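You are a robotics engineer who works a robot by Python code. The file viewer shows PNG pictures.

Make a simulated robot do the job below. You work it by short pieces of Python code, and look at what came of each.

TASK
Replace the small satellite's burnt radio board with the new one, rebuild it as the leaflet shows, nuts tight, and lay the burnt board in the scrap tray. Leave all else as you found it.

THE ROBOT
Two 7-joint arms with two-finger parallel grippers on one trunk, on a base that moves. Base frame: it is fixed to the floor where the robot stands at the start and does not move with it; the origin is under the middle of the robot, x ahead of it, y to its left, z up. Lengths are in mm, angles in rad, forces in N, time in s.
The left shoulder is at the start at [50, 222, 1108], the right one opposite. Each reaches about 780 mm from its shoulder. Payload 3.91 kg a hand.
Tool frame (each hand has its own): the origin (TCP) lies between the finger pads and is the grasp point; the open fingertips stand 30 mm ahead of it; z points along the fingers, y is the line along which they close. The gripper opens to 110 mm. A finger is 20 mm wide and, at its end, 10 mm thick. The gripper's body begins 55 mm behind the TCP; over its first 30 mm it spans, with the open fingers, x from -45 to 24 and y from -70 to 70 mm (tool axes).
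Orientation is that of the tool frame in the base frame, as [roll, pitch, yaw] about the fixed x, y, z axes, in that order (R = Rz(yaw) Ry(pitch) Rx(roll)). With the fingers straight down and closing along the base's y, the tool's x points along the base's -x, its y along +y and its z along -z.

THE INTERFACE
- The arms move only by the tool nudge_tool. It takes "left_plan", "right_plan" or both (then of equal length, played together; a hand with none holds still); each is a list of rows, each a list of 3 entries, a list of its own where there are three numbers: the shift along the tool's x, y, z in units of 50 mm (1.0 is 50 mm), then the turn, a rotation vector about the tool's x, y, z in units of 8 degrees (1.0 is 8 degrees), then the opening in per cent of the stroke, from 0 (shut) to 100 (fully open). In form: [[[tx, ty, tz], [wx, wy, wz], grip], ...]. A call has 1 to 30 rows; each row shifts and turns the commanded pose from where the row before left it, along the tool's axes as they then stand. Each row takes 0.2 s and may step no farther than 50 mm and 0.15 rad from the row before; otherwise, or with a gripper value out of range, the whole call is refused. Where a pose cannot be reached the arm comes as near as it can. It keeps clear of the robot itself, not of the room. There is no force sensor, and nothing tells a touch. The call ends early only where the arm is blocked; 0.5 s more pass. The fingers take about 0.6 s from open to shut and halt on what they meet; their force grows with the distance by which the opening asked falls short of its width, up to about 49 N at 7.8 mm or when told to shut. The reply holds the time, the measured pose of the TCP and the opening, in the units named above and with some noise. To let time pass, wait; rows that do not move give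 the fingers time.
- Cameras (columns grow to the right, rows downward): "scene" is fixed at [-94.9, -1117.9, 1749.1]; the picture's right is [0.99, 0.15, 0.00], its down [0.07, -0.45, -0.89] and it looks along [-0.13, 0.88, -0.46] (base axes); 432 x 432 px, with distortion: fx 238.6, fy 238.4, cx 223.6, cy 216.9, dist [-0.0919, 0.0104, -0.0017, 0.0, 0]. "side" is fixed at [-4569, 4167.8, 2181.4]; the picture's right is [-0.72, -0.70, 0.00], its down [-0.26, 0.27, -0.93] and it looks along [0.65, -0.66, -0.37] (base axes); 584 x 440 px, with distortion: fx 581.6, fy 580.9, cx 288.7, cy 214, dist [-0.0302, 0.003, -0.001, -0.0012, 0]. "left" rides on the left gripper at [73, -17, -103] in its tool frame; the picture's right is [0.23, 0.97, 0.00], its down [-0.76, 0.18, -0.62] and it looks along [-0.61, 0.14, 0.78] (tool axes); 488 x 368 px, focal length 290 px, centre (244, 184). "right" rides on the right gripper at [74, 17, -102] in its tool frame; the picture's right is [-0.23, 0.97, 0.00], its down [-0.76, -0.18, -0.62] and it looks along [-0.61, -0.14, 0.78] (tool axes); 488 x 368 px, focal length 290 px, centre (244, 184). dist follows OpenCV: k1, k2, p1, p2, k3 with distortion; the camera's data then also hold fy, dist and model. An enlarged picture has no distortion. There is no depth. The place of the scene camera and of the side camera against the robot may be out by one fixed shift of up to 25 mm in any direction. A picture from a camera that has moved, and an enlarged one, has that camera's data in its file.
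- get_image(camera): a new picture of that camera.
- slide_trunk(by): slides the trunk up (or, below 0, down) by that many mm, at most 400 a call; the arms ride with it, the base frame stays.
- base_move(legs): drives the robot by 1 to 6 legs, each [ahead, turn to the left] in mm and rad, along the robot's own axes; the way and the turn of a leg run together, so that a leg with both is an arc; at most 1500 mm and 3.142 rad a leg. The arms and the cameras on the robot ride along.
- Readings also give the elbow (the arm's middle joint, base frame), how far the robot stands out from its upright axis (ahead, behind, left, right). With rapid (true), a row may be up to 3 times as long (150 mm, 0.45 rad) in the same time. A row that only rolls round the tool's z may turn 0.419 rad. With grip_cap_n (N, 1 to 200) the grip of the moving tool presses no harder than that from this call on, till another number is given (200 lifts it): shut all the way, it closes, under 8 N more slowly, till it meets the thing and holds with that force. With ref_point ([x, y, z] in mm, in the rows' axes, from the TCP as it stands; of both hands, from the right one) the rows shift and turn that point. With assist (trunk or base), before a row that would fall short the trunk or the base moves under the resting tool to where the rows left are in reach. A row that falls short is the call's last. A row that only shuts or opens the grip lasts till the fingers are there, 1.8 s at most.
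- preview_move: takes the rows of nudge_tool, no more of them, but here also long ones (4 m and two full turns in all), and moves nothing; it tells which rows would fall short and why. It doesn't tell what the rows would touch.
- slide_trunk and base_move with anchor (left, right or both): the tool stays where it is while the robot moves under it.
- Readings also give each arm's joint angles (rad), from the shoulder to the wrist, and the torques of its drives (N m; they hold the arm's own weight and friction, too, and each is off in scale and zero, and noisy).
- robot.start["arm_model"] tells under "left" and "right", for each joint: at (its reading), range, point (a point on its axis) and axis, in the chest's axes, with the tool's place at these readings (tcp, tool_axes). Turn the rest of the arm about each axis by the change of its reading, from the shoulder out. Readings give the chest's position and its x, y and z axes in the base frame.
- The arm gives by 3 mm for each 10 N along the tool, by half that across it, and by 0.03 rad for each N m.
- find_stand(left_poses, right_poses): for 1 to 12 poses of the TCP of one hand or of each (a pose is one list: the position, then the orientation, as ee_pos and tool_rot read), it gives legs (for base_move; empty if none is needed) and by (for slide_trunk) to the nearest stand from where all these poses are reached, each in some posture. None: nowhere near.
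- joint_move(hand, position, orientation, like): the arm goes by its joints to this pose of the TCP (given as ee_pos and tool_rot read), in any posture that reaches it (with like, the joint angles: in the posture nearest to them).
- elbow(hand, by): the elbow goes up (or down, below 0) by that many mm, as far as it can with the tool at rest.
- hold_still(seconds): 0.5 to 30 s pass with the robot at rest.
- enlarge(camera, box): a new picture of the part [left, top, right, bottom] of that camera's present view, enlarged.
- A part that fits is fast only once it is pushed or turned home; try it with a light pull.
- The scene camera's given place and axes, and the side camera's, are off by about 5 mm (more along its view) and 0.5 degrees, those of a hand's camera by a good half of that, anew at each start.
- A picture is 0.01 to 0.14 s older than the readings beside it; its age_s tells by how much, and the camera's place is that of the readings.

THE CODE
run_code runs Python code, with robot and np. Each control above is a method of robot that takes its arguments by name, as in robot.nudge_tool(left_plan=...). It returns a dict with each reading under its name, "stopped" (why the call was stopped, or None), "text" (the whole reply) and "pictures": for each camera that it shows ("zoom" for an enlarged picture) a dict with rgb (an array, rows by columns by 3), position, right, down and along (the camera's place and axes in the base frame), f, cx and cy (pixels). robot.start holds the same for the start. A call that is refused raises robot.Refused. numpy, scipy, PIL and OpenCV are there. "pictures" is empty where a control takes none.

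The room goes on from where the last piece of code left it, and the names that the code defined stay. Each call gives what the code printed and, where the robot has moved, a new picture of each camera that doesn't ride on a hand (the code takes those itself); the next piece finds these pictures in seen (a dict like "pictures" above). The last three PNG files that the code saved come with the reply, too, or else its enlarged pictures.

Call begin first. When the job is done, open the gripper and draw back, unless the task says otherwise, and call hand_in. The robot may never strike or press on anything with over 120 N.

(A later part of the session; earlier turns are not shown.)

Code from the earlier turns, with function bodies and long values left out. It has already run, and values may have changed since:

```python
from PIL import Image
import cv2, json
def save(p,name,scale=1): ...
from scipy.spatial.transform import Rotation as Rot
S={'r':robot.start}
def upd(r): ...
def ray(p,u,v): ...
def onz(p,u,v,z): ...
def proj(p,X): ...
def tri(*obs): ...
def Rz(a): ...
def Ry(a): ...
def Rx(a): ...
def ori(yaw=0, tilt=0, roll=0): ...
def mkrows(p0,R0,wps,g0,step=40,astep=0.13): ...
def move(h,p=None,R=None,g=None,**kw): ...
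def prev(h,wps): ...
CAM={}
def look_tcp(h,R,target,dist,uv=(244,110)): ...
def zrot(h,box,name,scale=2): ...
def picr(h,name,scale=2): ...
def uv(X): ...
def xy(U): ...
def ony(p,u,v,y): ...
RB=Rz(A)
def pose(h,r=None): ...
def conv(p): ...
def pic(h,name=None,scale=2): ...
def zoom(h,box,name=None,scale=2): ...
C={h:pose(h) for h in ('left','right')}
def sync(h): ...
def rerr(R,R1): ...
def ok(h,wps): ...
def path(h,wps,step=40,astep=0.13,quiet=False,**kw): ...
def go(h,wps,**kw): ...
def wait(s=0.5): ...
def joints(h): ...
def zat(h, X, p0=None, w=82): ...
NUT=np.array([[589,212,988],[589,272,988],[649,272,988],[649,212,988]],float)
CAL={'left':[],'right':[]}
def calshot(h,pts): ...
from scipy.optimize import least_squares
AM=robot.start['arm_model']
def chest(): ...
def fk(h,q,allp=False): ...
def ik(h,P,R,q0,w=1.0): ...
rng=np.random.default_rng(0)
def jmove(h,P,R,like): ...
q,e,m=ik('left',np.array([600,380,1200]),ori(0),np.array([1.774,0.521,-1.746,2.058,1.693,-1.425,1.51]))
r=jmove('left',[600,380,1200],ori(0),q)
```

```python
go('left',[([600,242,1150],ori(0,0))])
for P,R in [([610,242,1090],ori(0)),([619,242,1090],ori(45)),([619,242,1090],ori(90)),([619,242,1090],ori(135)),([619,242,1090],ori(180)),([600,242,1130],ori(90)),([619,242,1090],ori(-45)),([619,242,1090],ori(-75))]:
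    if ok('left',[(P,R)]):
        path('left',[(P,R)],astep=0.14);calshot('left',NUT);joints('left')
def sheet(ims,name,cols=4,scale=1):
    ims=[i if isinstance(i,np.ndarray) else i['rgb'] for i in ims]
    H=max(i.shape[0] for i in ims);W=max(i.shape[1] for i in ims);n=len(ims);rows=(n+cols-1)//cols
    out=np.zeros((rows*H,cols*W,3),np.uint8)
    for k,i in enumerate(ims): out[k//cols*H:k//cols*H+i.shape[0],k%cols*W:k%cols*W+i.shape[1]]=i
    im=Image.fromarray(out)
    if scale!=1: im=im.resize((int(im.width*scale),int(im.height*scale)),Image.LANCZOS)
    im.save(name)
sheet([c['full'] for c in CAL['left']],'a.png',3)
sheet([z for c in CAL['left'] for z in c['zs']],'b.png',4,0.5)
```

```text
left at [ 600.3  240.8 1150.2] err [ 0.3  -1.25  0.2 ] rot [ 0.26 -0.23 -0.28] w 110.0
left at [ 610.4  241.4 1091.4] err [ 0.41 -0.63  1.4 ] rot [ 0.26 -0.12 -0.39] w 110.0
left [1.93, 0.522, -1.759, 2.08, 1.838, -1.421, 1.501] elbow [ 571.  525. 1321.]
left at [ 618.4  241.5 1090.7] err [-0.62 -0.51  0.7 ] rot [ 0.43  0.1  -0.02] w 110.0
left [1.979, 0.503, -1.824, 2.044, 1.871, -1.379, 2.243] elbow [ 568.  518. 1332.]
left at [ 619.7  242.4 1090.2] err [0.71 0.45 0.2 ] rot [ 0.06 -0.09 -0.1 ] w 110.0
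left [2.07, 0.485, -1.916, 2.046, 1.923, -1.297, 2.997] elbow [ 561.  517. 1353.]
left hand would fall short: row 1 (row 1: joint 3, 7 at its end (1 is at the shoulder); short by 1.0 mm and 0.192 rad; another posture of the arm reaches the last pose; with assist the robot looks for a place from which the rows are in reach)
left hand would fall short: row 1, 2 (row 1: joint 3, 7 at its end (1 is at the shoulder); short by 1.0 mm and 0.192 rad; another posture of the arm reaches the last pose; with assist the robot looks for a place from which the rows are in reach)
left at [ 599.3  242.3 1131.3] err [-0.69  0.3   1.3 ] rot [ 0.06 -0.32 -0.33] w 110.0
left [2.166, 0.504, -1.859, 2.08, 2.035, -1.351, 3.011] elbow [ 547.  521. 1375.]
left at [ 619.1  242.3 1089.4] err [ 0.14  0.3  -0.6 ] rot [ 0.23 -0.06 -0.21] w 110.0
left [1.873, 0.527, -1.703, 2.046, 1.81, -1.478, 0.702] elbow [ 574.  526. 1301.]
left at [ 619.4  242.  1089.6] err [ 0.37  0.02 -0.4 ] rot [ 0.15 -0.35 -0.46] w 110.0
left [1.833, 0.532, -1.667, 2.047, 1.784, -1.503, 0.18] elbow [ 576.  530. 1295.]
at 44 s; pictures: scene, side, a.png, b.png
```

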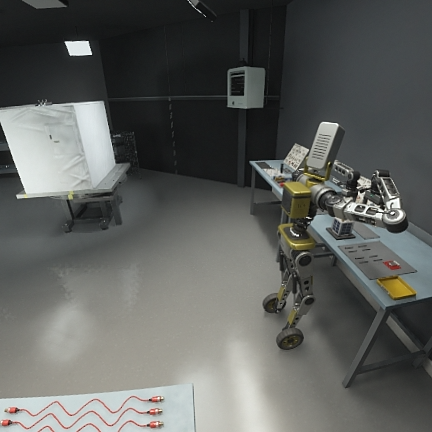

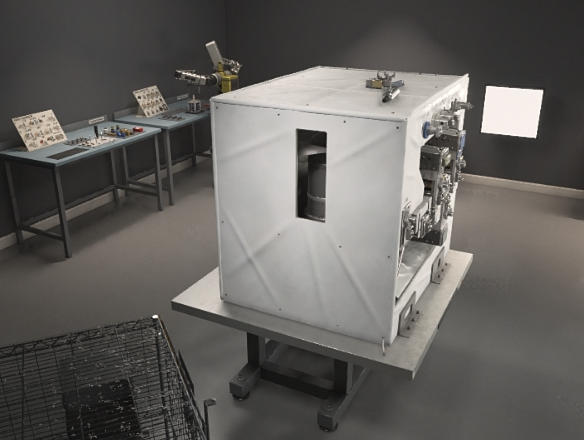

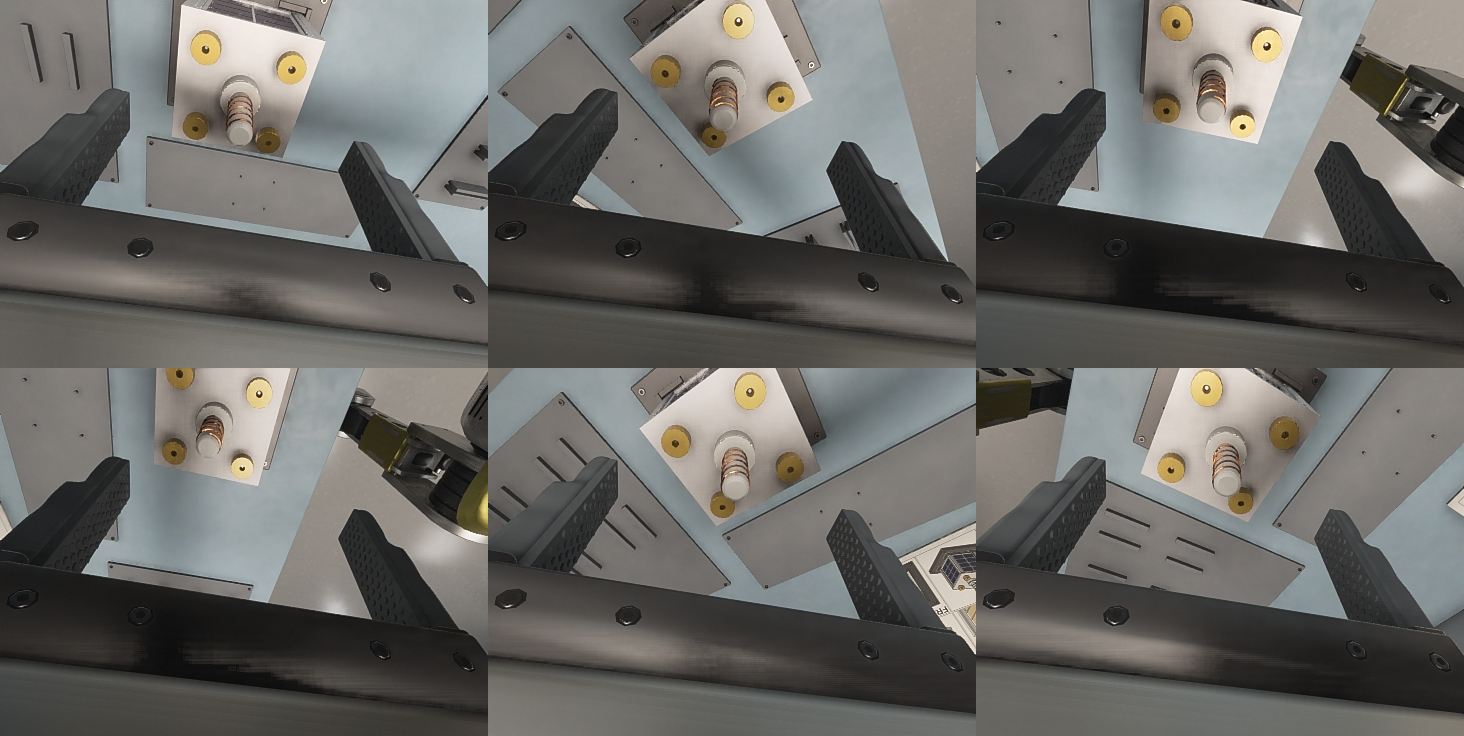

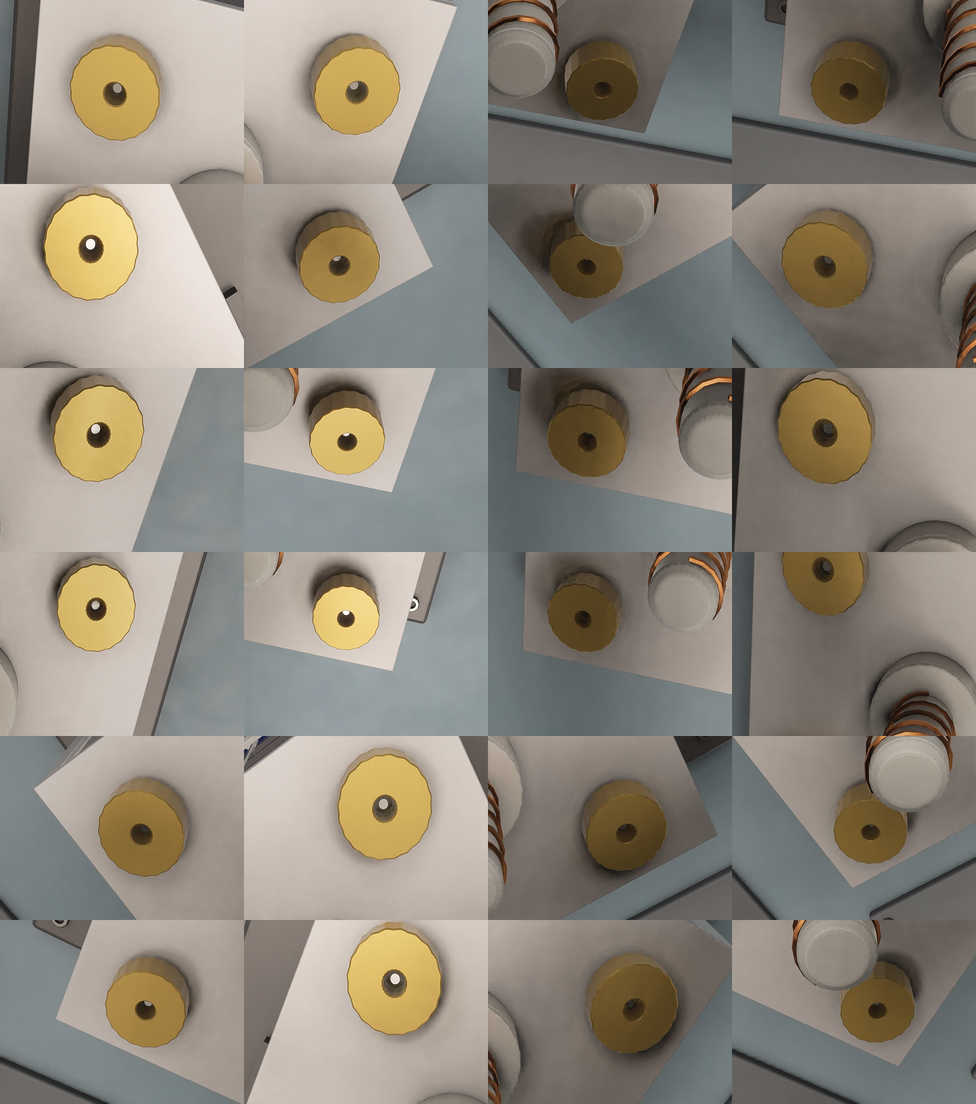

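```python
for P,R in [([619,242,1090],ori(-135)),([619,242,1085],ori(-180)),([619,242,1090],ori(-225)),([619,300,1160],ori(-90)),([540,260,1150],ori(0)),([560,242,1090],ori(0,-15))]:
    wps=[(P,R)]
    if ok('left',wps):
        path('left',wps,astep=0.14,quiet=True);calshot('left',NUT);joints('left')
from scipy import ndimage as ndi
def rect(p,c,size,res,axes=None):
    # ortho picture on plane z=c[2]; up = +u, left = +v
    if np.isscalar(size): size=(size,size)
    nh,nw=int(size[0]/res),int(size[1]/res)
    a=(np.arange(nh)-(nh-1)/2)*res;b=(np.arange(nw)-(nw-1)/2)*res
    e1,e2=(np.array([-1.,0,0]),np.array([0,-1.,0])) if axes is None else axes
    X=np.array(c,float)+a[:,None,None]*e1+b[None,:,None]*e2
    m=proj(p,X).astype(np.float32)-0.5
    return cv2.remap(p['rgb'],m[...,0],m[...,1],cv2.INTER_CUBIC),X
def circfit(p,c,r,search=4,sign=1,res=0.08,chan=None):
    im,X=rect(p,c,2*(r+search+1),res);g=im.astype(float).mean(2) if chan is None else im.astype(float)@np.array(chan)
    g=np.log(np.maximum(g,0)+10) if chan is None else g/100
    g=ndi.gaussian_filter(g,1.5);gy,gx=np.gradient(g)
    mag=np.hypot(gx,gy);s=np.percentile(mag,97);k=np.tanh(mag/s)/(mag+1e-9);gx*=k;gy*=k
    best=None
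    for rr in (r*np.array([.9,.95,1,1.05,1.1])):
        n=int(rr/res)+4;yy,xx=np.mgrid[-n:n+1,-n:n+1];d=np.hypot(xx,yy)+1e-9;w=np.exp(-(d-rr/res)**2/2);w/=w.sum()
        sc=sign*(cv2.filter2D(gx,-1,w*xx/d)+cv2.filter2D(gy,-1,w*yy/d))
        dd=np.hypot(*(X-np.array(c))[...,:2].transpose(2,0,1));sc[dd>search]=-9
        i=np.unravel_index(np.argmax(sc),sc.shape)
        if best is None or sc[i]>best[0]: best=(sc[i],X[i],rr)
    return best[1],best[2],best[0]
def detect(h,pts,r=2.5,**kw):
    obs=[]
    for i,c in enumerate(CAL[h]):
        for j,z_ in enumerate(c['zs']):
            X,rr,sc=circfit(z_,c.get('pts',pts)[j],r,**kw);print(i,j,X.round(2),round(rr,2),round(sc,2))
            if sc>0.45: obs.append((i,j,z_,proj(z_,X)))
    return obs
obsL=detect('left',NUT)
```

```text
left [1.765, 0.534, -1.595, 2.047, 1.749, -1.564, -0.853] elbow [ 582.  530. 1276.]
left [1.712, 0.538, -1.56, 2.051, 1.712, -1.587, -1.632] elbow [ 582.  530. 1268.]
left [1.719, 0.532, -1.538, 2.042, 1.733, -1.613, -2.419] elbow [ 585.  527. 1268.]
left [1.969, 0.724, -1.59, 2.065, 1.944, -1.642, -0.225] elbow [ 536.  576. 1319.]
left [2.232, 0.597, -1.752, 2.278, 2.119, -1.396, 1.576] elbow [ 527.  541. 1382.]
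left [2.011, 0.501, -1.864, 2.091, 2.133, -1.36, 1.431] elbow [ 566.  518. 1335.]
0 0 [589.56 210.32 988.  ] 2.5 0.78
0 1 [589.64 270.08 988.  ] 2.62 0.73
0 2 [649.   270.16 988.  ] 2.5 0.71
0 3 [649.08 210.48 988.  ] 2.38 0.87
1 0 [591.8 209.2 988. ] 2.75 0.1
1 1 [587.08 270.88 988.  ] 2.25 0.14
1 2 [650.44 273.76 988.  ] 2.25 0.21
1 3 [649.72 214.4  988.  ] 2.62 0.14
2 0 [591.   214.64 988.  ] 2.25 0.11
2 1 [587.72 268.24 988.  ] 2.25 0.12
2 2 [649.16 272.72 988.  ] 2.25 0.14
2 3 [651.08 214.64 988.  ] 2.25 0.15
3 0 [592.68 212.   988.  ] 2.5 0.11
3 1 [589.48 268.16 988.  ] 2.25 0.13
3 2 [651.96 271.92 988.  ] 2.25 0.22
3 3 [652.6 212.4 988. ] 2.25 0.15
4 0 [592.12 214.48 988.  ] 2.25 0.31
4 1 [592.04 274.56 988.  ] 2.25 0.41
4 2 [652.04 274.56 988.  ] 2.25 0.41
4 3 [652.12 214.48 988.  ] 2.25 0.28
5 0 [592.28 214.24 988.  ] 2.62 0.16
5 1 [592.44 272.96 988.  ] 2.25 0.13
5 2 [652.44 274.   988.  ] 2.75 0.16
5 3 [649.48 208.8  988.  ] 2.25 0.16
6 0 [590.6  210.96 988.  ] 2.25 0.14
6 1 [588.76 275.28 988.  ] 2.25 0.12
6 2 [651.88 269.28 988.  ] 2.38 0.2
6 3 [652.04 209.52 988.  ] 2.38 0.14
7 0 [586.52 210.08 988.  ] 2.25 0.14
7 1 [586.44 270.08 988.  ] 2.25 0.13
7 2 [652.76 272.8  988.  ] 2.25 0.27
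7 3 [652.76 213.04 988.  ] 2.25 0.26
8 0 [591.64 209.6  988.  ] 2.25 0.13
8 1 [591.72 269.68 988.  ] 2.38 0.13
8 2 [648.76 275.52 988.  ] 2.62 0.11
8 3 [648.04 208.16 988.  ] 2.25 0.1
9 0 [590.04 210.   988.  ] 2.25 0.14
9 1 [588.04 271.76 988.  ] 2.25 0.11
9 2 [648.28 271.92 988.  ] 2.25 0.14
9 3 [650.12 210.16 988.  ] 2.25 0.15
10 0 [591.48 209.44 988.  ] 2.38 0.88
10 1 [591.32 269.28 988.  ] 2.25 0.5
10 2 [651.24 269.36 988.  ] 2.38 0.91
10 3 [651.24 209.52 988.  ] 2.38 0.94
11 0 [592.52 210.16 988.  ] 2.25 0.49
11 1 [592.68 270.48 988.  ] 2.5 0.52
11 2 [652.44 270.08 988.  ] 2.38 0.57
11 3 [652.52 210.16 988.  ] 2.38 0.56
at 60 s; pictures: scene, side, 165_zoom.png, 166_zoom.png, 167_zoom.png
```

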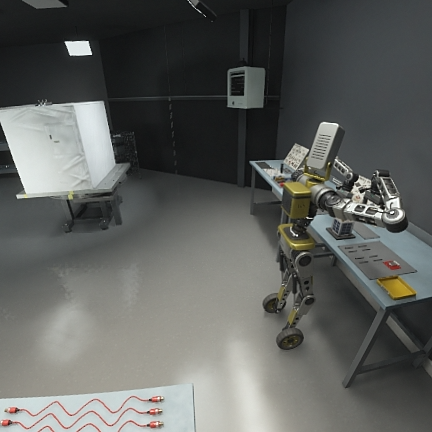

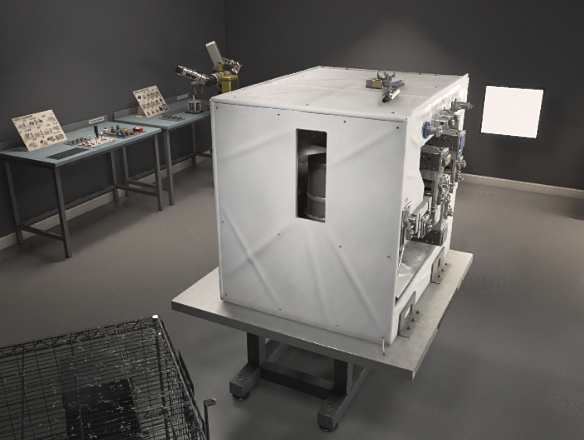

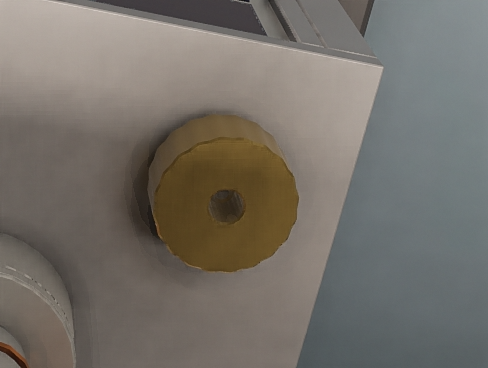

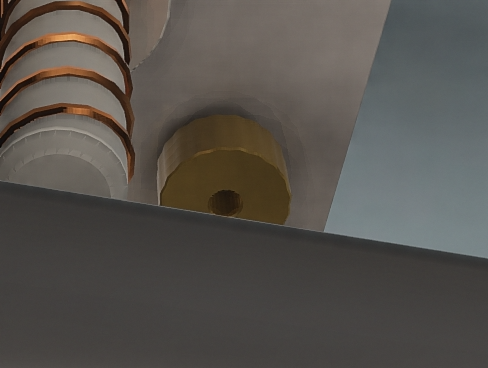

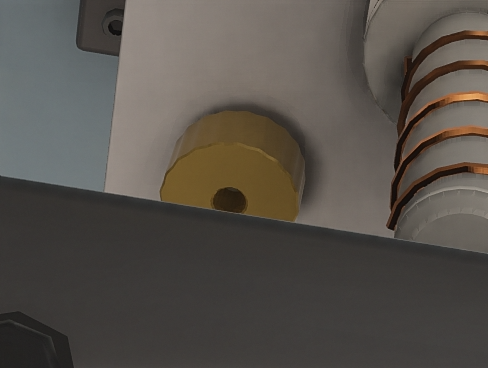

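```python
obsL=detect('left',NUT,search=9)
def corr(p,x):
    # x: camera-frame shift (3), camera-frame rotation (3, mrad)
    M=np.stack([p['right'],p['down'],p['along']],1);M2=M@Rot.from_rotvec(np.array(x[3:6])/1000).as_matrix()
    q=dict(p);q['position']=p['position']+M@np.array(x[:3]);q['right'],q['down'],q['along']=M2.T
    return q
def bundle(obs,pts):
    def f(x):
        P=x[6:].reshape(-1,3);res=[]
        for i,j,p,uv_ in obs:
            q=corr(p,x);res.append((proj(q,P[j])-uv_)/q['f']*((P[j]-q['position'])@q['along']))
        return np.r_[np.ravel(res),x[:3]/3*0.2,x[3:6]/5*0.2]
    s=least_squares(f,np.r_[np.zeros(6),np.ravel(pts)],loss='soft_l1',f_scale=0.5)
    res=s.fun[:-6].reshape(-1,2)
    print('cam',s.x[:6]);print(s.x[6:].reshape(-1,3));print('rms',res.std())
    for i in sorted(set(o[0] for o in obs)): print(i,res[[k for k,o in enumerate(obs) if o[0]==i]].round(2).tolist())
    return s.x[:6],s.x[6:].reshape(-1,3)
xL,NL=bundle(obsL,NUT)
sheet([CAL['left'][i]['full'] for i in range(6,12)],'a.png',3)
```

```text
0 0 [589.6  210.36 988.  ] 2.5 0.84
0 1 [589.68 270.04 988.  ] 2.62 0.79
0 2 [648.96 270.12 988.  ] 2.5 0.65
0 3 [649.12 210.44 988.  ] 2.38 0.85
1 0 [593.76 206.76 988.  ] 2.62 0.89
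1 1 [593.44 266.28 988.  ] 2.62 0.8
1 2 [652.8  266.44 988.  ] 2.5 0.85
1 3 [653.2  206.92 988.  ] 2.5 0.92
2 0 [595.68 208.2  988.  ] 2.62 0.91
2 1 [595.6 268.2 988. ] 2.62 0.82
2 2 [655.6  268.12 988.  ] 2.38 0.87
2 3 [655.76 208.36 988.  ] 2.62 0.93
3 0 [595.52 207.   988.  ] 2.25 0.19
3 1 [596.24 266.68 988.  ] 2.25 0.3
3 2 [656.   266.36 988.  ] 2.38 0.35
3 3 [656.24 206.68 988.  ] 2.75 0.18
4 0 [592.64 214.92 988.  ] 2.38 0.89
4 1 [592.56 274.68 988.  ] 2.62 0.77
4 2 [652.32 274.92 988.  ] 2.5 0.88
4 3 [652.4  215.08 988.  ] 2.38 0.87
5 0 [594.16 215.24 988.  ] 2.5 0.87
5 1 [594.08 274.84 988.  ] 2.62 0.77
5 2 [653.92 275.08 988.  ] 2.5 0.89
5 3 [654.   215.32 988.  ] 2.38 0.89
6 0 [596.96 215.72 988.  ] 2.5 0.85
6 1 [596.64 275.32 988.  ] 2.62 0.77
6 2 [656.4  275.64 988.  ] 2.5 0.58
6 3 [656.72 215.88 988.  ] 2.5 0.87
7 0 [586.48 220.6  988.  ] 2.25 0.13
7 1 [586.48 267.   988.  ] 2.25 0.13
7 2 [654.32 267.88 988.  ] 2.38 0.27
7 3 [652.88 213.16 988.  ] 2.38 0.23
8 0 [597.76 209.96 988.  ] 2.75 0.16
8 1 [597.84 270.36 988.  ] 2.38 0.14
8 2 [657.92 270.84 988.  ] 2.62 0.19
8 3 [657.28 208.68 988.  ] 2.25 0.17
9 0 [594.64 216.52 988.  ] 2.5 0.91
9 1 [594.48 276.44 988.  ] 2.62 0.82
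9 2 [654.64 276.68 988.  ] 2.5 0.93
9 3 [654.8 216.6 988. ] 2.38 0.93
10 0 [591.44 209.4  988.  ] 2.38 0.91
10 1 [591.36 269.32 988.  ] 2.25 0.55
10 2 [651.2 269.4 988. ] 2.38 0.94
10 3 [651.28 209.56 988.  ] 2.38 0.95
11 0 [592.8  210.04 988.  ] 2.38 0.85
11 1 [592.64 270.44 988.  ] 2.5 0.51
11 2 [652.48 270.04 988.  ] 2.38 0.62
11 3 [652.64 210.12 988.  ] 2.38 0.64
cam [-0.704  0.797  5.124 -5.506  4.463 -6.02 ]
[[596.021 211.491 986.547]
 [595.431 270.976 986.874]
 [654.799 271.506 986.676]
 [655.445 212.032 986.586]]
rms 0.7857320675780488
0 [[-0.01, 1.94], [0.06, 1.79], [-0.06, 1.82], [0.04, 1.85]]
1 [[1.11, 0.69], [1.13, 1.11], [0.81, 1.03], [0.8, 0.8]]
2 [[-0.26, -1.25], [-0.26, -1.02], [-0.34, -0.95], [-0.36, -1.32]]
4 [[-1.21, -0.01], [-1.02, -0.1], [-1.12, 0.01], [-1.17, 0.02]]
5 [[-0.31, -0.35], [-0.21, -0.67], [-0.12, -0.5], [-0.22, -0.37]]
6 [[1.35, -0.07], [1.19, -0.27], [1.53, -0.21], [1.51, 0.01]]
9 [[-0.32, 0.19], [-0.4, 0.61], [-0.91, 0.56], [-0.8, 0.07]]
10 [[0.58, -0.18], [0.51, -0.13], [0.54, -0.49], [0.58, -0.41]]
11 [[-0.04, -0.03], [-0.22, -0.02], [0.18, -0.01], [0.01, 0.07]]
at 60 s; pictures: a.png
```

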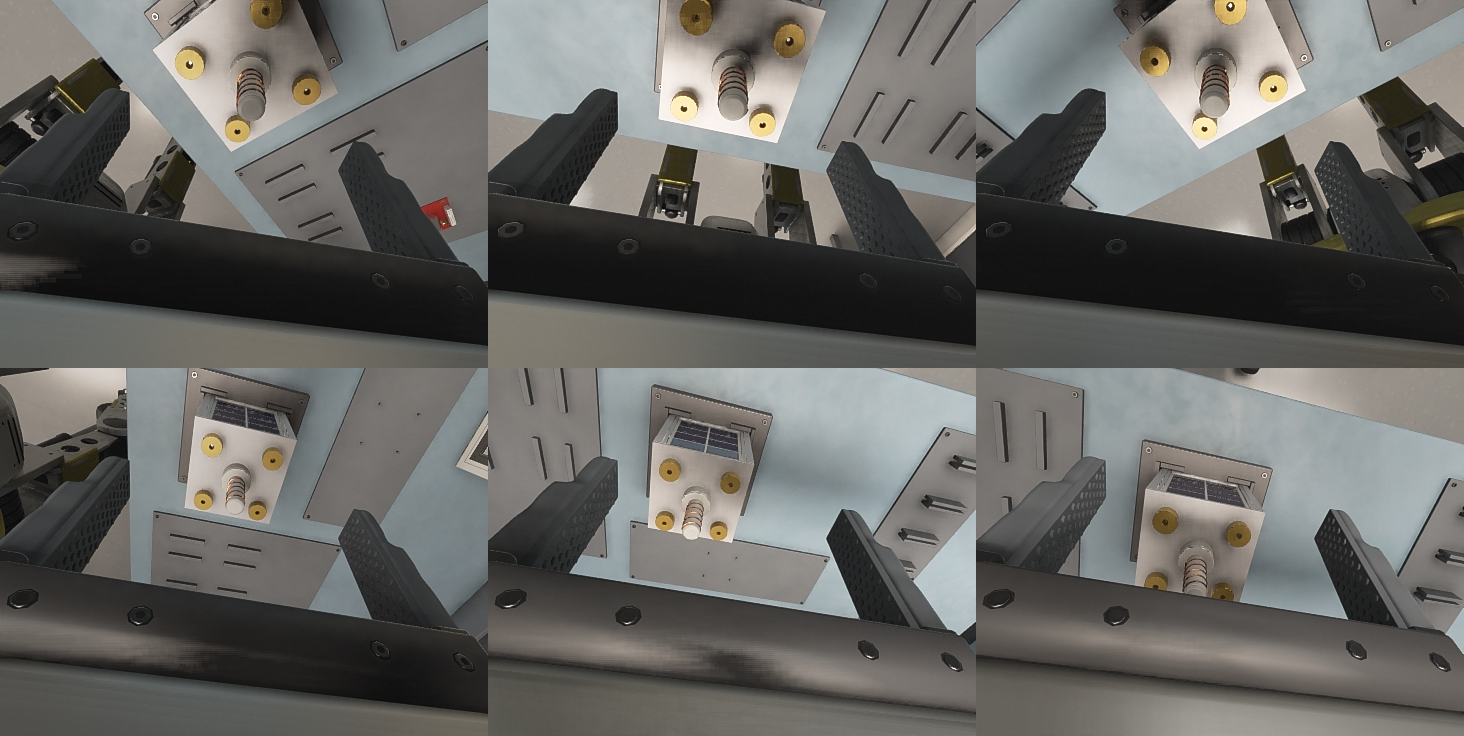

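```python
NUT=np.array([[595.7,211.7,987],[595.7,271.7,987],[655.7,271.7,987],[655.7,211.7,987]],float)
import io,contextlib
with contextlib.redirect_stdout(io.StringIO()): obsL=detect('left',NUT,search=8)
xL,NL=bundle(obsL,NUT)
for c in CAL['left']:
    t,R=c['pose'];p=c['full'];M=R.T@np.stack([p['right'],p['down'],p['along']],1)
    P,RR=fk('left',c['q'])
    print((R.T@(p['position']-t)).round(2),rerr(M,CAM['left']['M']).round(2),(c['zs'][3]['position']-p['position']).round(2),'fk-read',(P-t).round(2),rerr(RR,R).round(2),p['age_s'])
```

```text
cam [  0.612   2.095   4.096 -11.348  -0.251  -7.129]
[[596.465 212.136 992.525]
 [596.014 270.648 992.52 ]
 [654.315 271.084 992.942]
 [654.975 212.684 992.785]]
rms 0.7581433510124739
0 [[-0.26, 2.07], [-0.08, 1.91], [-0.15, 2.06], [-0.16, 2.15]]
1 [[0.84, 0.67], [0.86, 1.01], [0.6, 1.13], [0.37, 1.04]]
2 [[-0.58, -1.34], [-0.69, -1.24], [-0.82, -0.87], [-1.02, -1.25]]
3 [[-0.15, 0.54], [-0.15, 0.22], [0.24, 0.39], [0.1, 0.62]]
4 [[-1.43, -0.16], [-1.12, -0.31], [-1.07, 0.02], [-1.23, 0.03]]
5 [[-0.49, -0.6], [-0.34, -1.03], [-0.08, -0.57], [-0.14, -0.5]]
6 [[1.08, -0.34], [0.82, -0.79], [1.23, -0.63], [1.52, -0.35]]
7 [[0.39, 1.09], [-0.12, 0.83], [0.58, 0.71]]
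8 [[0.52, -0.18], [0.48, -0.36], [0.47, -0.11], [0.41, -0.14]]
9 [[-0.15, -0.31], [-0.25, 0.26], [-0.93, 0.49], [-0.65, -0.35]]
10 [[0.45, 0.11], [0.19, 0.12], [0.27, -0.47], [0.63, -0.28]]
11 [[-0.19, -0.08], [-0.25, -0.12], [0.15, 0.03], [-0.05, 0.1]]
[  75.31  -17.67 -101.28] [0.07 0.09 0.12] [0. 0. 0.] fk-read [-0.49  0.1  -1.32] [-0.14  0.02  0.01] 0.075
[  73.95  -19.86 -101.86] [-0.09  0.14 -0.15] [0. 0. 0.] fk-read [ 0.38 -0.09 -1.81] [0.04 0.1  0.03] 0.065
[  74.35  -16.89 -103.55] [-0.13  0.17  0.03] [0. 0. 0.] fk-read [-0.1  -0.79  0.22] [-0.09 -0.02 -0.06] 0.089
[  75.04  -18.88 -103.24] [-0.14  0.29 -0.09] [0. 0. 0.] fk-read [ 0.7  -0.12 -1.03] [-0.14  0.03  0.03] 0.083
[  73.28  -15.92 -103.42] [-0.15  0.07  0.05] [0. 0. 0.] fk-read [0.06 0.01 1.85] [ 0.03  0.02 -0.13] 0.08
[  72.44  -16.06 -103.59] [-0.01  0.13 -0.08] [0. 0. 0.] fk-read [ 0.55 -0.05 -0.29] [-0.02  0.02  0.05] 0.072
[  73.2   -16.83 -103.36] [0.05 0.16 0.01] [0. 0. 0.] fk-read [0.45 0.1  0.08] [ 0.06  0.01 -0.08] 0.077
[  73.45  -17.11 -100.3 ] [-0.07  0.27  0.09] [0. 0. 0.] fk-read [-0.2   0.61 -3.41] [-0.1  -0.05  0.05] 0.067
[  74.85  -17.84 -103.69] [-0.02  0.07 -0.07] [0. 0. 0.] fk-read [ 0.38 -0.07  1.84] [0.02 0.12 0.09] 0.091
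[  72.98  -16.27 -104.27] [-0.12  0.06  0.05] [0. 0. 0.] fk-read [ 0.72 -1.29 -2.45] [-0.07 -0.21 -0.11] 0.07
[  73.2   -20.03 -103.01] [-0.13  0.19 -0.06] [0. 0. 0.] fk-read [-0.28 -0.86  0.74] [0.02 0.12 0.12] 0.088
[  72.08  -17.95 -101.88] [-0.02  0.18 -0.01] [0. 0. 0.] fk-read [ 0.49  0.73 -1.31] [ 0.1  -0.04 -0.05] 0.098
at 60 s; pictures: none, as the robot has not moved
```

```python
CMD=[([610,242,1090],ori(0)),([619,242,1090],ori(45)),([619,242,1090],ori(90)),([600,242,1130],ori(90)),([619,242,1090],ori(-45)),([619,242,1090],ori(-75)),([619,242,1090],ori(-135)),([619,242,1085],ori(-180)),([619,242,1090],ori(-225)),([619,300,1160],ori(-90)),([540,260,1150],ori(0)),([560,242,1090],ori(0,-15))]
def ortho(M):
    U,_,V=np.linalg.svd(M);return U@V
NOM={'left':dict(pos=np.array([73.,-17,-103]),M=ortho(CAM['left']['M'])),'right':dict(pos=np.array([74.,17,-102]),M=ortho(CAM['right']['M']))}
def repose(p,t,R,h='left',mount=None):
    m=mount or NOM[h];q=dict(p);q['position']=np.array(t)+R@m['pos'];q['right'],q['down'],q['along']=(R@m['M']).T;return q
for name,fn in (('read',lambda i:CAL['left'][i]['pose']),('fk',lambda i:fk('left',CAL['left'][i]['q'])),('cmd',lambda i:CMD[i])):
    print(name)
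    bundle([(i,j,repose(p,*fn(i)),u) for i,j,p,u in obsL],NUT)
for i,c in enumerate(CAL['left']):
    P,RR=fk('left',c['q']);print((c['pose'][0]-CMD[i][0]).round(2),(P-CMD[i][0]).round(2),rerr(c['pose'][1],CMD[i][1]).round(2),rerr(RR,CMD[i][1]).round(2))
```

```text
read
cam [ 0.761  0.153  4.986 -3.013 -1.529 -1.066]
[[595.232 212.684 986.443]
 [595.084 272.034 986.82 ]
 [654.35  272.212 986.8  ]
 [654.676 212.813 986.447]]
rms 0.4676338508933209
0 [[0.17, -0.63], [0.09, -0.67], [-0.01, -0.62], [0.05, -0.66]]
1 [[-0.46, 0.1], [-0.45, 0.18], [-0.42, 0.27], [-0.54, 0.27]]
2 [[0.5, -0.58], [0.48, -0.38], [0.4, -0.21], [0.3, -0.64]]
3 [[-0.19, -0.02], [-0.1, -0.08], [0.15, -0.01], [0.02, -0.02]]
4 [[0.3, 0.09], [0.5, 0.08], [0.54, 0.37], [0.34, 0.36]]
5 [[0.09, 0.2], [0.08, -0.09], [0.28, 0.09], [0.34, 0.18]]
6 [[-0.11, -0.05], [-0.3, -0.28], [0.03, -0.29], [0.22, -0.15]]
7 [[-0.94, 0.13], [-0.57, 0.14], [-0.93, 0.56]]
8 [[-0.3, 0.19], [-0.22, 0.36], [-0.31, 0.33], [-0.39, 0.14]]
9 [[0.3, 1.21], [0.29, 1.51], [-0.02, 1.69], [0.11, 1.28]]
10 [[-0.28, -0.61], [-0.41, -0.43], [-0.26, -0.81], [-0.17, -0.79]]
11 [[0.43, 0.14], [-0.23, 0.12], [0.32, -0.14], [0.54, -0.14]]
fk
cam [ 0.747 -0.158  5.017 -8.771 -4.326  5.765]
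[[595.422 212.93  988.4  ]
 [595.777 271.733 988.585]
 [654.434 271.445 988.894]
 [654.238 212.654 988.588]]
rms 0.4110684083404346
0 [[0.04, 0.27], [0.11, 0.3], [-0.07, 0.43], [-0.09, 0.32]]
1 [[-0.37, 0.02], [-0.28, 0.38], [-0.55, 0.73], [-0.87, 0.51]]
2 [[0.09, -0.24], [0.07, -0.37], [0.17, 0.08], [0.06, -0.1]]
3 [[0.01, 0.06], [-0.04, -0.03], [0.1, 0.16], [0.08, 0.08]]
4 [[0.52, -0.45], [0.31, -0.27], [0.19, -0.49], [0.41, -0.71]]
5 [[-0.23, -0.05], [-0.09, -0.35], [0.12, -0.04], [0.01, -0.07]]
6 [[0.05, -0.03], [-0.09, -0.14], [0.11, -0.01], [0.2, -0.0]]
7 [[0.1, 1.26], [-0.24, 1.05], [0.43, 1.12]]
8 [[-0.34, -0.89], [-0.01, -1.18], [0.17, -0.64], [-0.09, -0.41]]
9 [[-0.43, 0.54], [-0.41, 0.51], [-0.33, 0.69], [-0.3, 0.43]]
10 [[0.56, -0.14], [0.03, -0.05], [0.11, -0.79], [0.61, -0.72]]
11 [[-0.03, 0.08], [-0.43, -0.02], [0.12, -0.16], [0.18, -0.08]]
cmd
cam [ 0.302 -0.591  3.91  -8.34   0.009  3.705]
[[594.601 212.201 987.216]
 [594.429 271.629 987.285]
 [653.825 271.756 987.067]
 [654.036 212.389 987.217]]
rms 0.3572856868475753
0 [[-0.79, -0.03], [-0.63, -0.0], [-0.99, 0.13], [-1.01, 0.14]]
1 [[0.54, -0.65], [0.57, -0.31], [0.23, -0.29], [0.16, -0.38]]
2 [[-0.41, -0.1], [-0.58, -0.12], [-0.67, 0.02], [-0.56, -0.14]]
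3 [[0.15, -0.02], [0.03, 0.06], [-0.07, -0.01], [0.0, -0.13]]
4 [[0.47, -0.1], [0.42, -0.37], [0.62, -0.39], [0.72, -0.24]]
5 [[0.15, 0.39], [0.25, 0.27], [0.19, 0.55], [0.16, 0.37]]
6 [[-0.01, -0.25], [-0.1, -0.18], [0.1, -0.0], [0.01, -0.13]]
7 [[0.23, 0.09], [0.17, 0.01], [0.41, 0.27]]
8 [[-0.26, 0.26], [-0.19, 0.25], [-0.14, 0.2], [-0.12, 0.39]]
9 [[-0.28, 0.0], [-0.39, 0.22], [-0.61, 0.26], [-0.47, -0.15]]
10 [[0.54, 0.24], [0.45, 0.27], [0.54, -0.22], [0.72, 0.0]]
11 [[-0.12, 0.01], [-0.51, -0.14], [-0.0, -0.13], [0.04, 0.07]]
[ 0.5  -0.65  1.2 ] [ 0.01 -0.56 -0.12] [ 0.26 -0.23 -0.28] [ 0.12 -0.21 -0.27]
[-0.82 -0.45  0.6 ] [-0.43 -0.55 -1.21] [ 0.39 -0.02 -0.3 ] [ 0.43  0.08 -0.28]
[0.83 0.51 0.2 ] [ 0.74 -0.28  0.42] [ 0.17 -0.26 -0.33] [ 0.08 -0.28 -0.38]
[-0.55 -0.26  1.1 ] [ 0.14 -0.38  0.07] [ 0.17 -0.26 -0.33] [ 0.03 -0.23 -0.29]
[ 0.17  0.4  -0.7 ] [0.23 0.41 1.15] [ 0.27 -0.19  0.13] [ 0.3  -0.17  0.  ]
[ 0.4   0.12 -0.4 ] [ 0.95  0.08 -0.69] [ 0.08 -0.31 -0.35] [ 0.06 -0.29 -0.3 ]
[ 0.22 -0.14 -0.9 ] [ 0.67 -0.03 -0.82] [ 0.14 -0.27 -0.16] [ 0.19 -0.25 -0.24]
[ 1.34 -0.58  1.5 ] [ 1.14  0.04 -1.91] [ 0.03 -0.23 -0.2 ] [-0.07 -0.28 -0.15]
[ 0.19 -0.23 -0.2 ] [ 0.57 -0.3   1.64] [ 0.23 -0.15 -0.35] [ 0.25 -0.03 -0.26]
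[-0.21  0.98 -0.5 ] [ 0.51 -0.31 -2.95] [ 0.06 -0.15 -0.07] [-0.02 -0.36 -0.18]
[0.59 0.96 0.3 ] [0.31 0.11 1.04] [ 0.32 -0.23 -0.16] [ 0.34 -0.11 -0.05]
[-0.6  -0.46  0.7 ] [-0.11  0.26 -0.61] [ 0.25 -0.5  -0.17] [ 0.35 -0.55 -0.22]
at 60 s; pictures: none, as the robot has not moved
```

```python
f1=zoom('left',[90,75,172,137],'a.png',2);f2=zoom('left',[315,125,397,187],'b.png',2)
for z_ in (f1,f2):
    q=repose(z_,np.zeros(3),np.eye(3))
    print({k:v for k,v in z_.items() if k in('f','cx','cy')})
    for X in ([10,-55,30],[-10,-55,30],[10,55,30],[-10,55,30]): print(X,proj(q,X)*2)
```

```text
{'f': 1718.3, 'cx': 914.7, 'cy': 647.0}
[10, -55, 30] [545.922 240.631]
[-10, -55, 30] [546.083 677.322]
[10, 55, 30] [3093.161  789.641]
[-10, 55, 30] [2904.823 1144.634]
{'f': 1718.3, 'cx': -420.8, 'cy': 350.2}
[10, -55, 30] [-2125.078  -352.969]
[-10, -55, 30] [-2124.917    83.722]
[10, 55, 30] [422.161 196.041]
[-10, 55, 30] [233.823 551.034]
at 60 s; pictures: a.png, b.png
```

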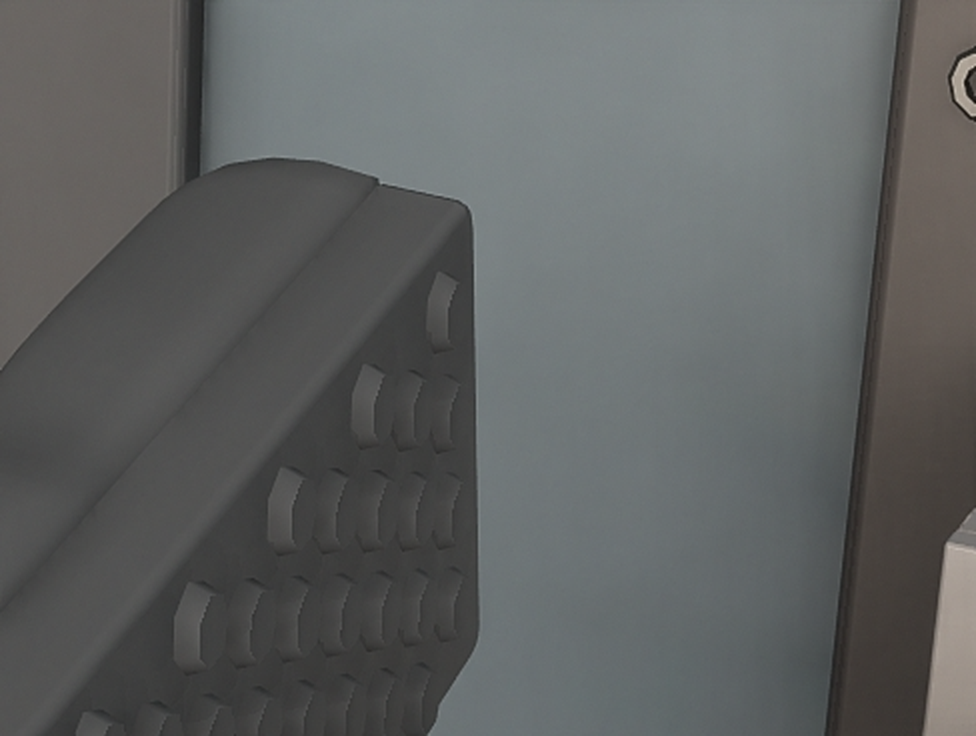

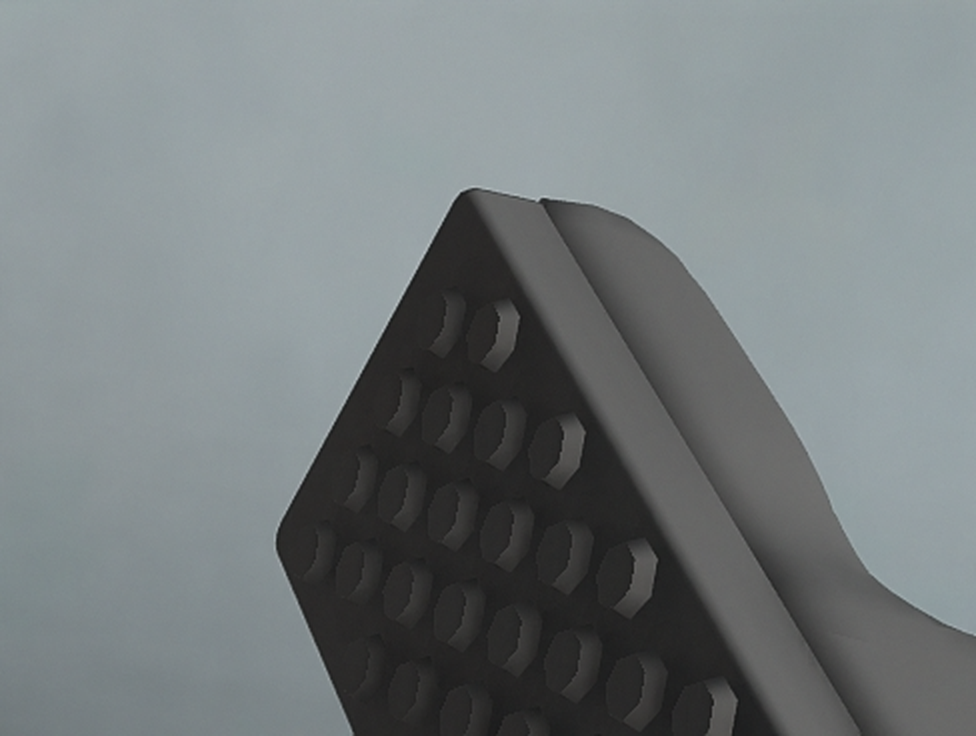

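```python
def mount_of(h,x):
    m=NOM[h];return dict(pos=m['pos']+m['M']@x[:3],M=m['M']@Rot.from_rotvec(x[3:6]/1000).as_matrix())
P0=np.array([625,242,1050.])
def applyE(e,T):
    Rr=Rot.from_rotvec(np.array(e[3:6])/1000).as_matrix();return Rr@(np.array(T[0],float)-P0)+P0+e[:3],Rr@T[1]
def fullfit(h,obs,cmds,reads,fing,pts,fs=0.003,square=None):
    n=len(cmds)
    def f(x):
        m=mount_of(h,x[:6]);e=x[6:12];k=1+x[12]/1000;fy,fx,fz=x[13:16];P=x[16:16+pts.size].reshape(-1,3);D=x[16+pts.size:].reshape(n,6)
        res=[];T=[]
        for i in range(n):
            t,R=applyE(e,cmds[i]);T.append((t+D[i,:3],Rot.from_rotvec(D[i,3:]/1000).as_matrix()@R))
        for i,j,p,uv_ in obs:
            q=repose(p,*T[i],mount=m);q['f']=q['f']*k;res+=list((proj(q,P[j])-uv_)/q['f']*((P[j]-q['position'])@q['along'])/0.08)
        for i in range(n):
            res+=list((reads[i][0]-T[i][0])/0.6)+list(rerr(reads[i][1],T[i][1])/0.1)+list(D[i,:3]/0.3)+list(D[i,3:]/1.0)
        for p,sx,sy,uv_ in fing:
            q=repose(p,np.zeros(3),np.eye(3),mount=m);q['f']=q['f']*k;res+=list((proj(q,[sx*fx,sy*fy,fz])-uv_)/q['f']*140/0.15)
        res+=list(x[:3]/3)+list(x[3:6]/5)+[x[12]/1000/fs,(fy-55.5)/0.5,(fx-10)/.3,(fz-30)/.4]
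        return np.array(res)
    s=least_squares(f,np.r_[np.zeros(13),55.5,10,30,pts.ravel(),np.zeros(6*n)],loss='soft_l1',f_scale=2)
    x=s.x;sd=np.sqrt(np.diag(np.linalg.inv(s.jac.T@s.jac)))
    print('mount',x[:6],sd[:6]);print('E',x[6:12],sd[6:12]);print('f',x[12],sd[12],'finger',x[13:16]);P=x[16:16+pts.size].reshape(-1,3);print(P,sd[16:19]);print('chi',np.sqrt((s.fun**2).mean()),'obs rms',s.fun[:2*len(obs)].std()*.08);print(x[16+pts.size:].reshape(n,6).round(2))
    return x,P
fingL=[(f1,1,-1,np.array([472,202])/2),(f1,-1,-1,np.array([479,645])/2),(f2,1,1,np.array([466,185])/2),(f2,-1,1,np.array([274,543])/2)]
xl,NL=fullfit('left',obsL,CMD,[c['pose'] for c in CAL['left']],fingL,NUT)
print([np.linalg.norm(NL[i]-NL[i-1]) for i in range(4)])
```

```text
mount [ 0.373 -0.083  3.737 -1.995  0.308 -0.095] [0.244 0.308 0.613 1.268 1.303 1.137]
E [ 0.358  0.062  0.285  3.305 -3.974 -3.943] [0.213 0.215 0.226 0.627 0.619 0.637]
f 3.6341982074847734 2.0127879051386177 finger [55.82   9.804 29.968]
[[595.076 212.375 984.978]
 [594.917 272.189 985.239]
 [654.731 272.394 985.034]
 [654.944 212.527 984.982]] [0.211 0.223 0.608]
chi 0.8197182939204826 obs rms 0.060646569733561945
[[-0.02 -0.62  0.26 -0.15 -0.08 -1.  ]
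 [-0.64 -0.22  0.33  0.68  1.13 -0.68]
 [ 0.39  0.    0.04 -0.09 -0.53 -0.62]
 [-0.4   0.03  0.38  0.16  0.25 -0.92]
 [ 0.17  0.71 -0.23  0.73  0.06  3.8 ]
 [ 0.39  0.02  0.01 -0.54 -0.68 -0.48]
 [ 0.17  0.09 -0.33 -0.01 -0.37  0.18]
 [ 0.13 -0.21  0.04 -0.94 -0.13 -0.59]
 [-0.11  0.2  -0.2   0.42  0.61 -0.72]
 [-0.11 -0.11 -0.19 -1.04  0.53  1.05]
 [ 0.09  0.56 -0.07  1.11  0.58  0.89]
 [-0.18 -0.29 -0.    0.02 -1.25  1.27]]
[np.float64(59.867803033682975), np.float64(59.815567177300444), np.float64(59.81544825262701), np.float64(59.86781019483459)]
at 60 s; pictures: none, as the robot has not moved
```

```python
MOUNT={'left':mount_of('left',xl[:6]),'right':NOM['right']};FK_={'left':1+xl[12]/1000,'right':1.0}
C['left']=applyE(xl[6:12],C['left'])
def _fix(p,h):
    q=repose(p,*C[h],mount=MOUNT[h]);q['f']=p['f']*FK_[h];q['h']=h;q['T']=(C[h][0].copy(),C[h][1].copy());q['f0']=p['f'];return q
def pic(h,name=None,scale=2):
    p=robot.get_image(camera=h)['pictures'][h];p=_fix(p,h) if h in C else conv(p)
    if name: save(p,name,scale)
    return p
def zoom(h,box,name=None,scale=2):
    p=robot.enlarge(camera=h,box=[int(b) for b in box])['pictures']['zoom'];p=_fix(p,h) if h in C else conv(p)
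    if name: save(p,name,scale)
    return p
NUT=np.array([[595,212.4,985],[594.9,272.3,985],[654.8,272.4,985],[654.9,212.5,985]])
go('left',[([560,300,1130],ori(0)),([580,540,1130],ori(0))]);joints('left')
sync('right')
go('right',[([580,100,1130],ori(0))]);joints('right')
CMDR=[]
for P,R in [([615,242,1090],ori(0)),([625,242,1090],ori(-45)),([625,242,1090],ori(-80)),([625,200,1150],ori(45)),([625,242,1085],ori(45)),([625,242,1085],ori(90)),([625,242,1085],ori(135)),([625,242,1085],ori(180)),([625,242,1090],ori(225)),([625,200,1130],ori(90)),([560,230,1150],ori(0)),([590,242,1090],ori(0,-12)),([640,242,1090],ori(0,12)),([615,242,1075],ori(0))]:
    wps=[(P,R)]
    if ok('right',wps):
        path('right',wps,astep=0.14);calshot('right',NUT);joints('right');CMDR.append(C['right'])
sheet([c['full'] for c in CAL['right']],'a.png',4,0.75)
```

```text
left at [ 579.8  540.2 1129.7] err [-0.22  0.18 -0.3 ] rot [-0.03  0.06 -0.11] w 110.0
left [2.189, 1.539, -1.859, 2.152, 1.775, -1.834, 0.634] elbow [ 347.  692. 1242.]
right at [ 580.8  101.9 1129.9] err [ 0.78  1.91 -0.1 ] rot [-0.15  0.06  0.18] w 110.0
right [1.899, 0.543, -1.56, 2.143, -1.234, 1.573, -1.538] elbow [ 572. -189. 1313.]
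right at [ 613.9  243.6 1090.1] err [-1.12  1.57  0.1 ] rot [-0.15  0.06  0.24] w 110.0
right [1.817, 0.049, -1.644, 1.688, -1.333, 1.484, -1.522] elbow [ 611.  -45. 1299.]
right at [ 623.8  242.5 1090.8] err [-1.21  0.48  0.8 ] rot [-0.1   0.11 -0.21] w 110.0
right [1.855, 0.044, -1.691, 1.655, -1.293, 1.447, -0.777] elbow [ 608.  -43. 1311.]
right at [ 623.8  241.9 1090.6] err [-1.16 -0.06  0.6 ] rot [-0.04  0.2  -0.22] w 110.0
right [1.909, 0.037, -1.745, 1.655, -1.239, 1.393, -0.185] elbow [ 602.  -42. 1328.]
right at [ 624.4  200.7 1149.6] err [-0.58  0.73 -0.4 ] rot [ 0.11 -0.06  0.04] w 110.0
right [1.836, 0.187, -1.48, 1.731, -1.288, 1.663, -2.351] elbow [ 606.  -87. 1309.]
right at [ 624.9  241.8 1085.5] err [-0.05 -0.19  0.5 ] rot [-0.1   0.06 -0.24] w 110.0
right [1.731, 0.056, -1.576, 1.66, -1.41, 1.559, -2.318] elbow [ 615.  -48. 1276.]
right hand would fall short: row 1 (row 1: joint 7 at its end (1 is at the shoulder); short by 2.0 mm and 0.07 rad; another posture of the arm reaches the last pose; with assist the robot looks for a place from which the rows are in reach)
right hand would fall short: row 1, 2 (row 1: joint 7 at its end (1 is at the shoulder); short by 2.0 mm and 0.07 rad; another posture of the arm reaches the last pose; with assist the robot looks for a place from which the rows are in reach)
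right hand would fall short: row 1, 2 (row 1: joint 7 at its end (1 is at the shoulder); short by 0.0 mm and 0.471 rad; another posture of the arm reaches the last pose; with assist the robot looks for a place from which the rows are in reach)
right hand would fall short: row 1, 2, 3 (row 1: joint 7 at its end (1 is at the shoulder); short by 1.0 mm and 0.349 rad; another posture of the arm reaches the last pose; with assist the robot looks for a place from which the rows are in reach)
right hand would fall short: row 1 (row 1: joint 7 at its end (1 is at the shoulder); short by 6.0 mm and 0.087 rad; another posture of the arm reaches the last pose; with assist the robot looks for a place from which the rows are in reach)
right at [ 559.1  231.  1151. ] err [-0.94  0.99  1.  ] rot [ 0.15 -0.23  0.12] w 110.0
right [1.92, 0.084, -1.491, 1.847, -1.21, 1.576, -1.365] elbow [ 600.  -56. 1333.]
right at [ 588.5  241.2 1090.4] err [-1.48 -0.85  0.4 ] rot [-0.09  0.15 -0.15] w 110.0
right [1.733, 0.054, -1.576, 1.648, -1.203, 1.557, -1.545] elbow [ 612.  -45. 1277.]
right at [ 641.2  241.7 1090.5] err [ 1.21 -0.26  0.5 ] rot [-0.15 -0.09 -0.08] w 110.0
right [1.857, 0.047, -1.679, 1.742, -1.511, 1.457, -1.452] elbow [ 609.  -46. 1311.]
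right at [ 615.4  242.  1075.6] err [ 0.39 -0.03  0.6 ] rot [ 0.15 -0.11 -0.05] w 110.0
right [1.777, 0.054, -1.649, 1.703, -1.379, 1.477, -1.504] elbow [ 615.  -49. 1289.]
at 81 s; pictures: scene, side, a.png
```

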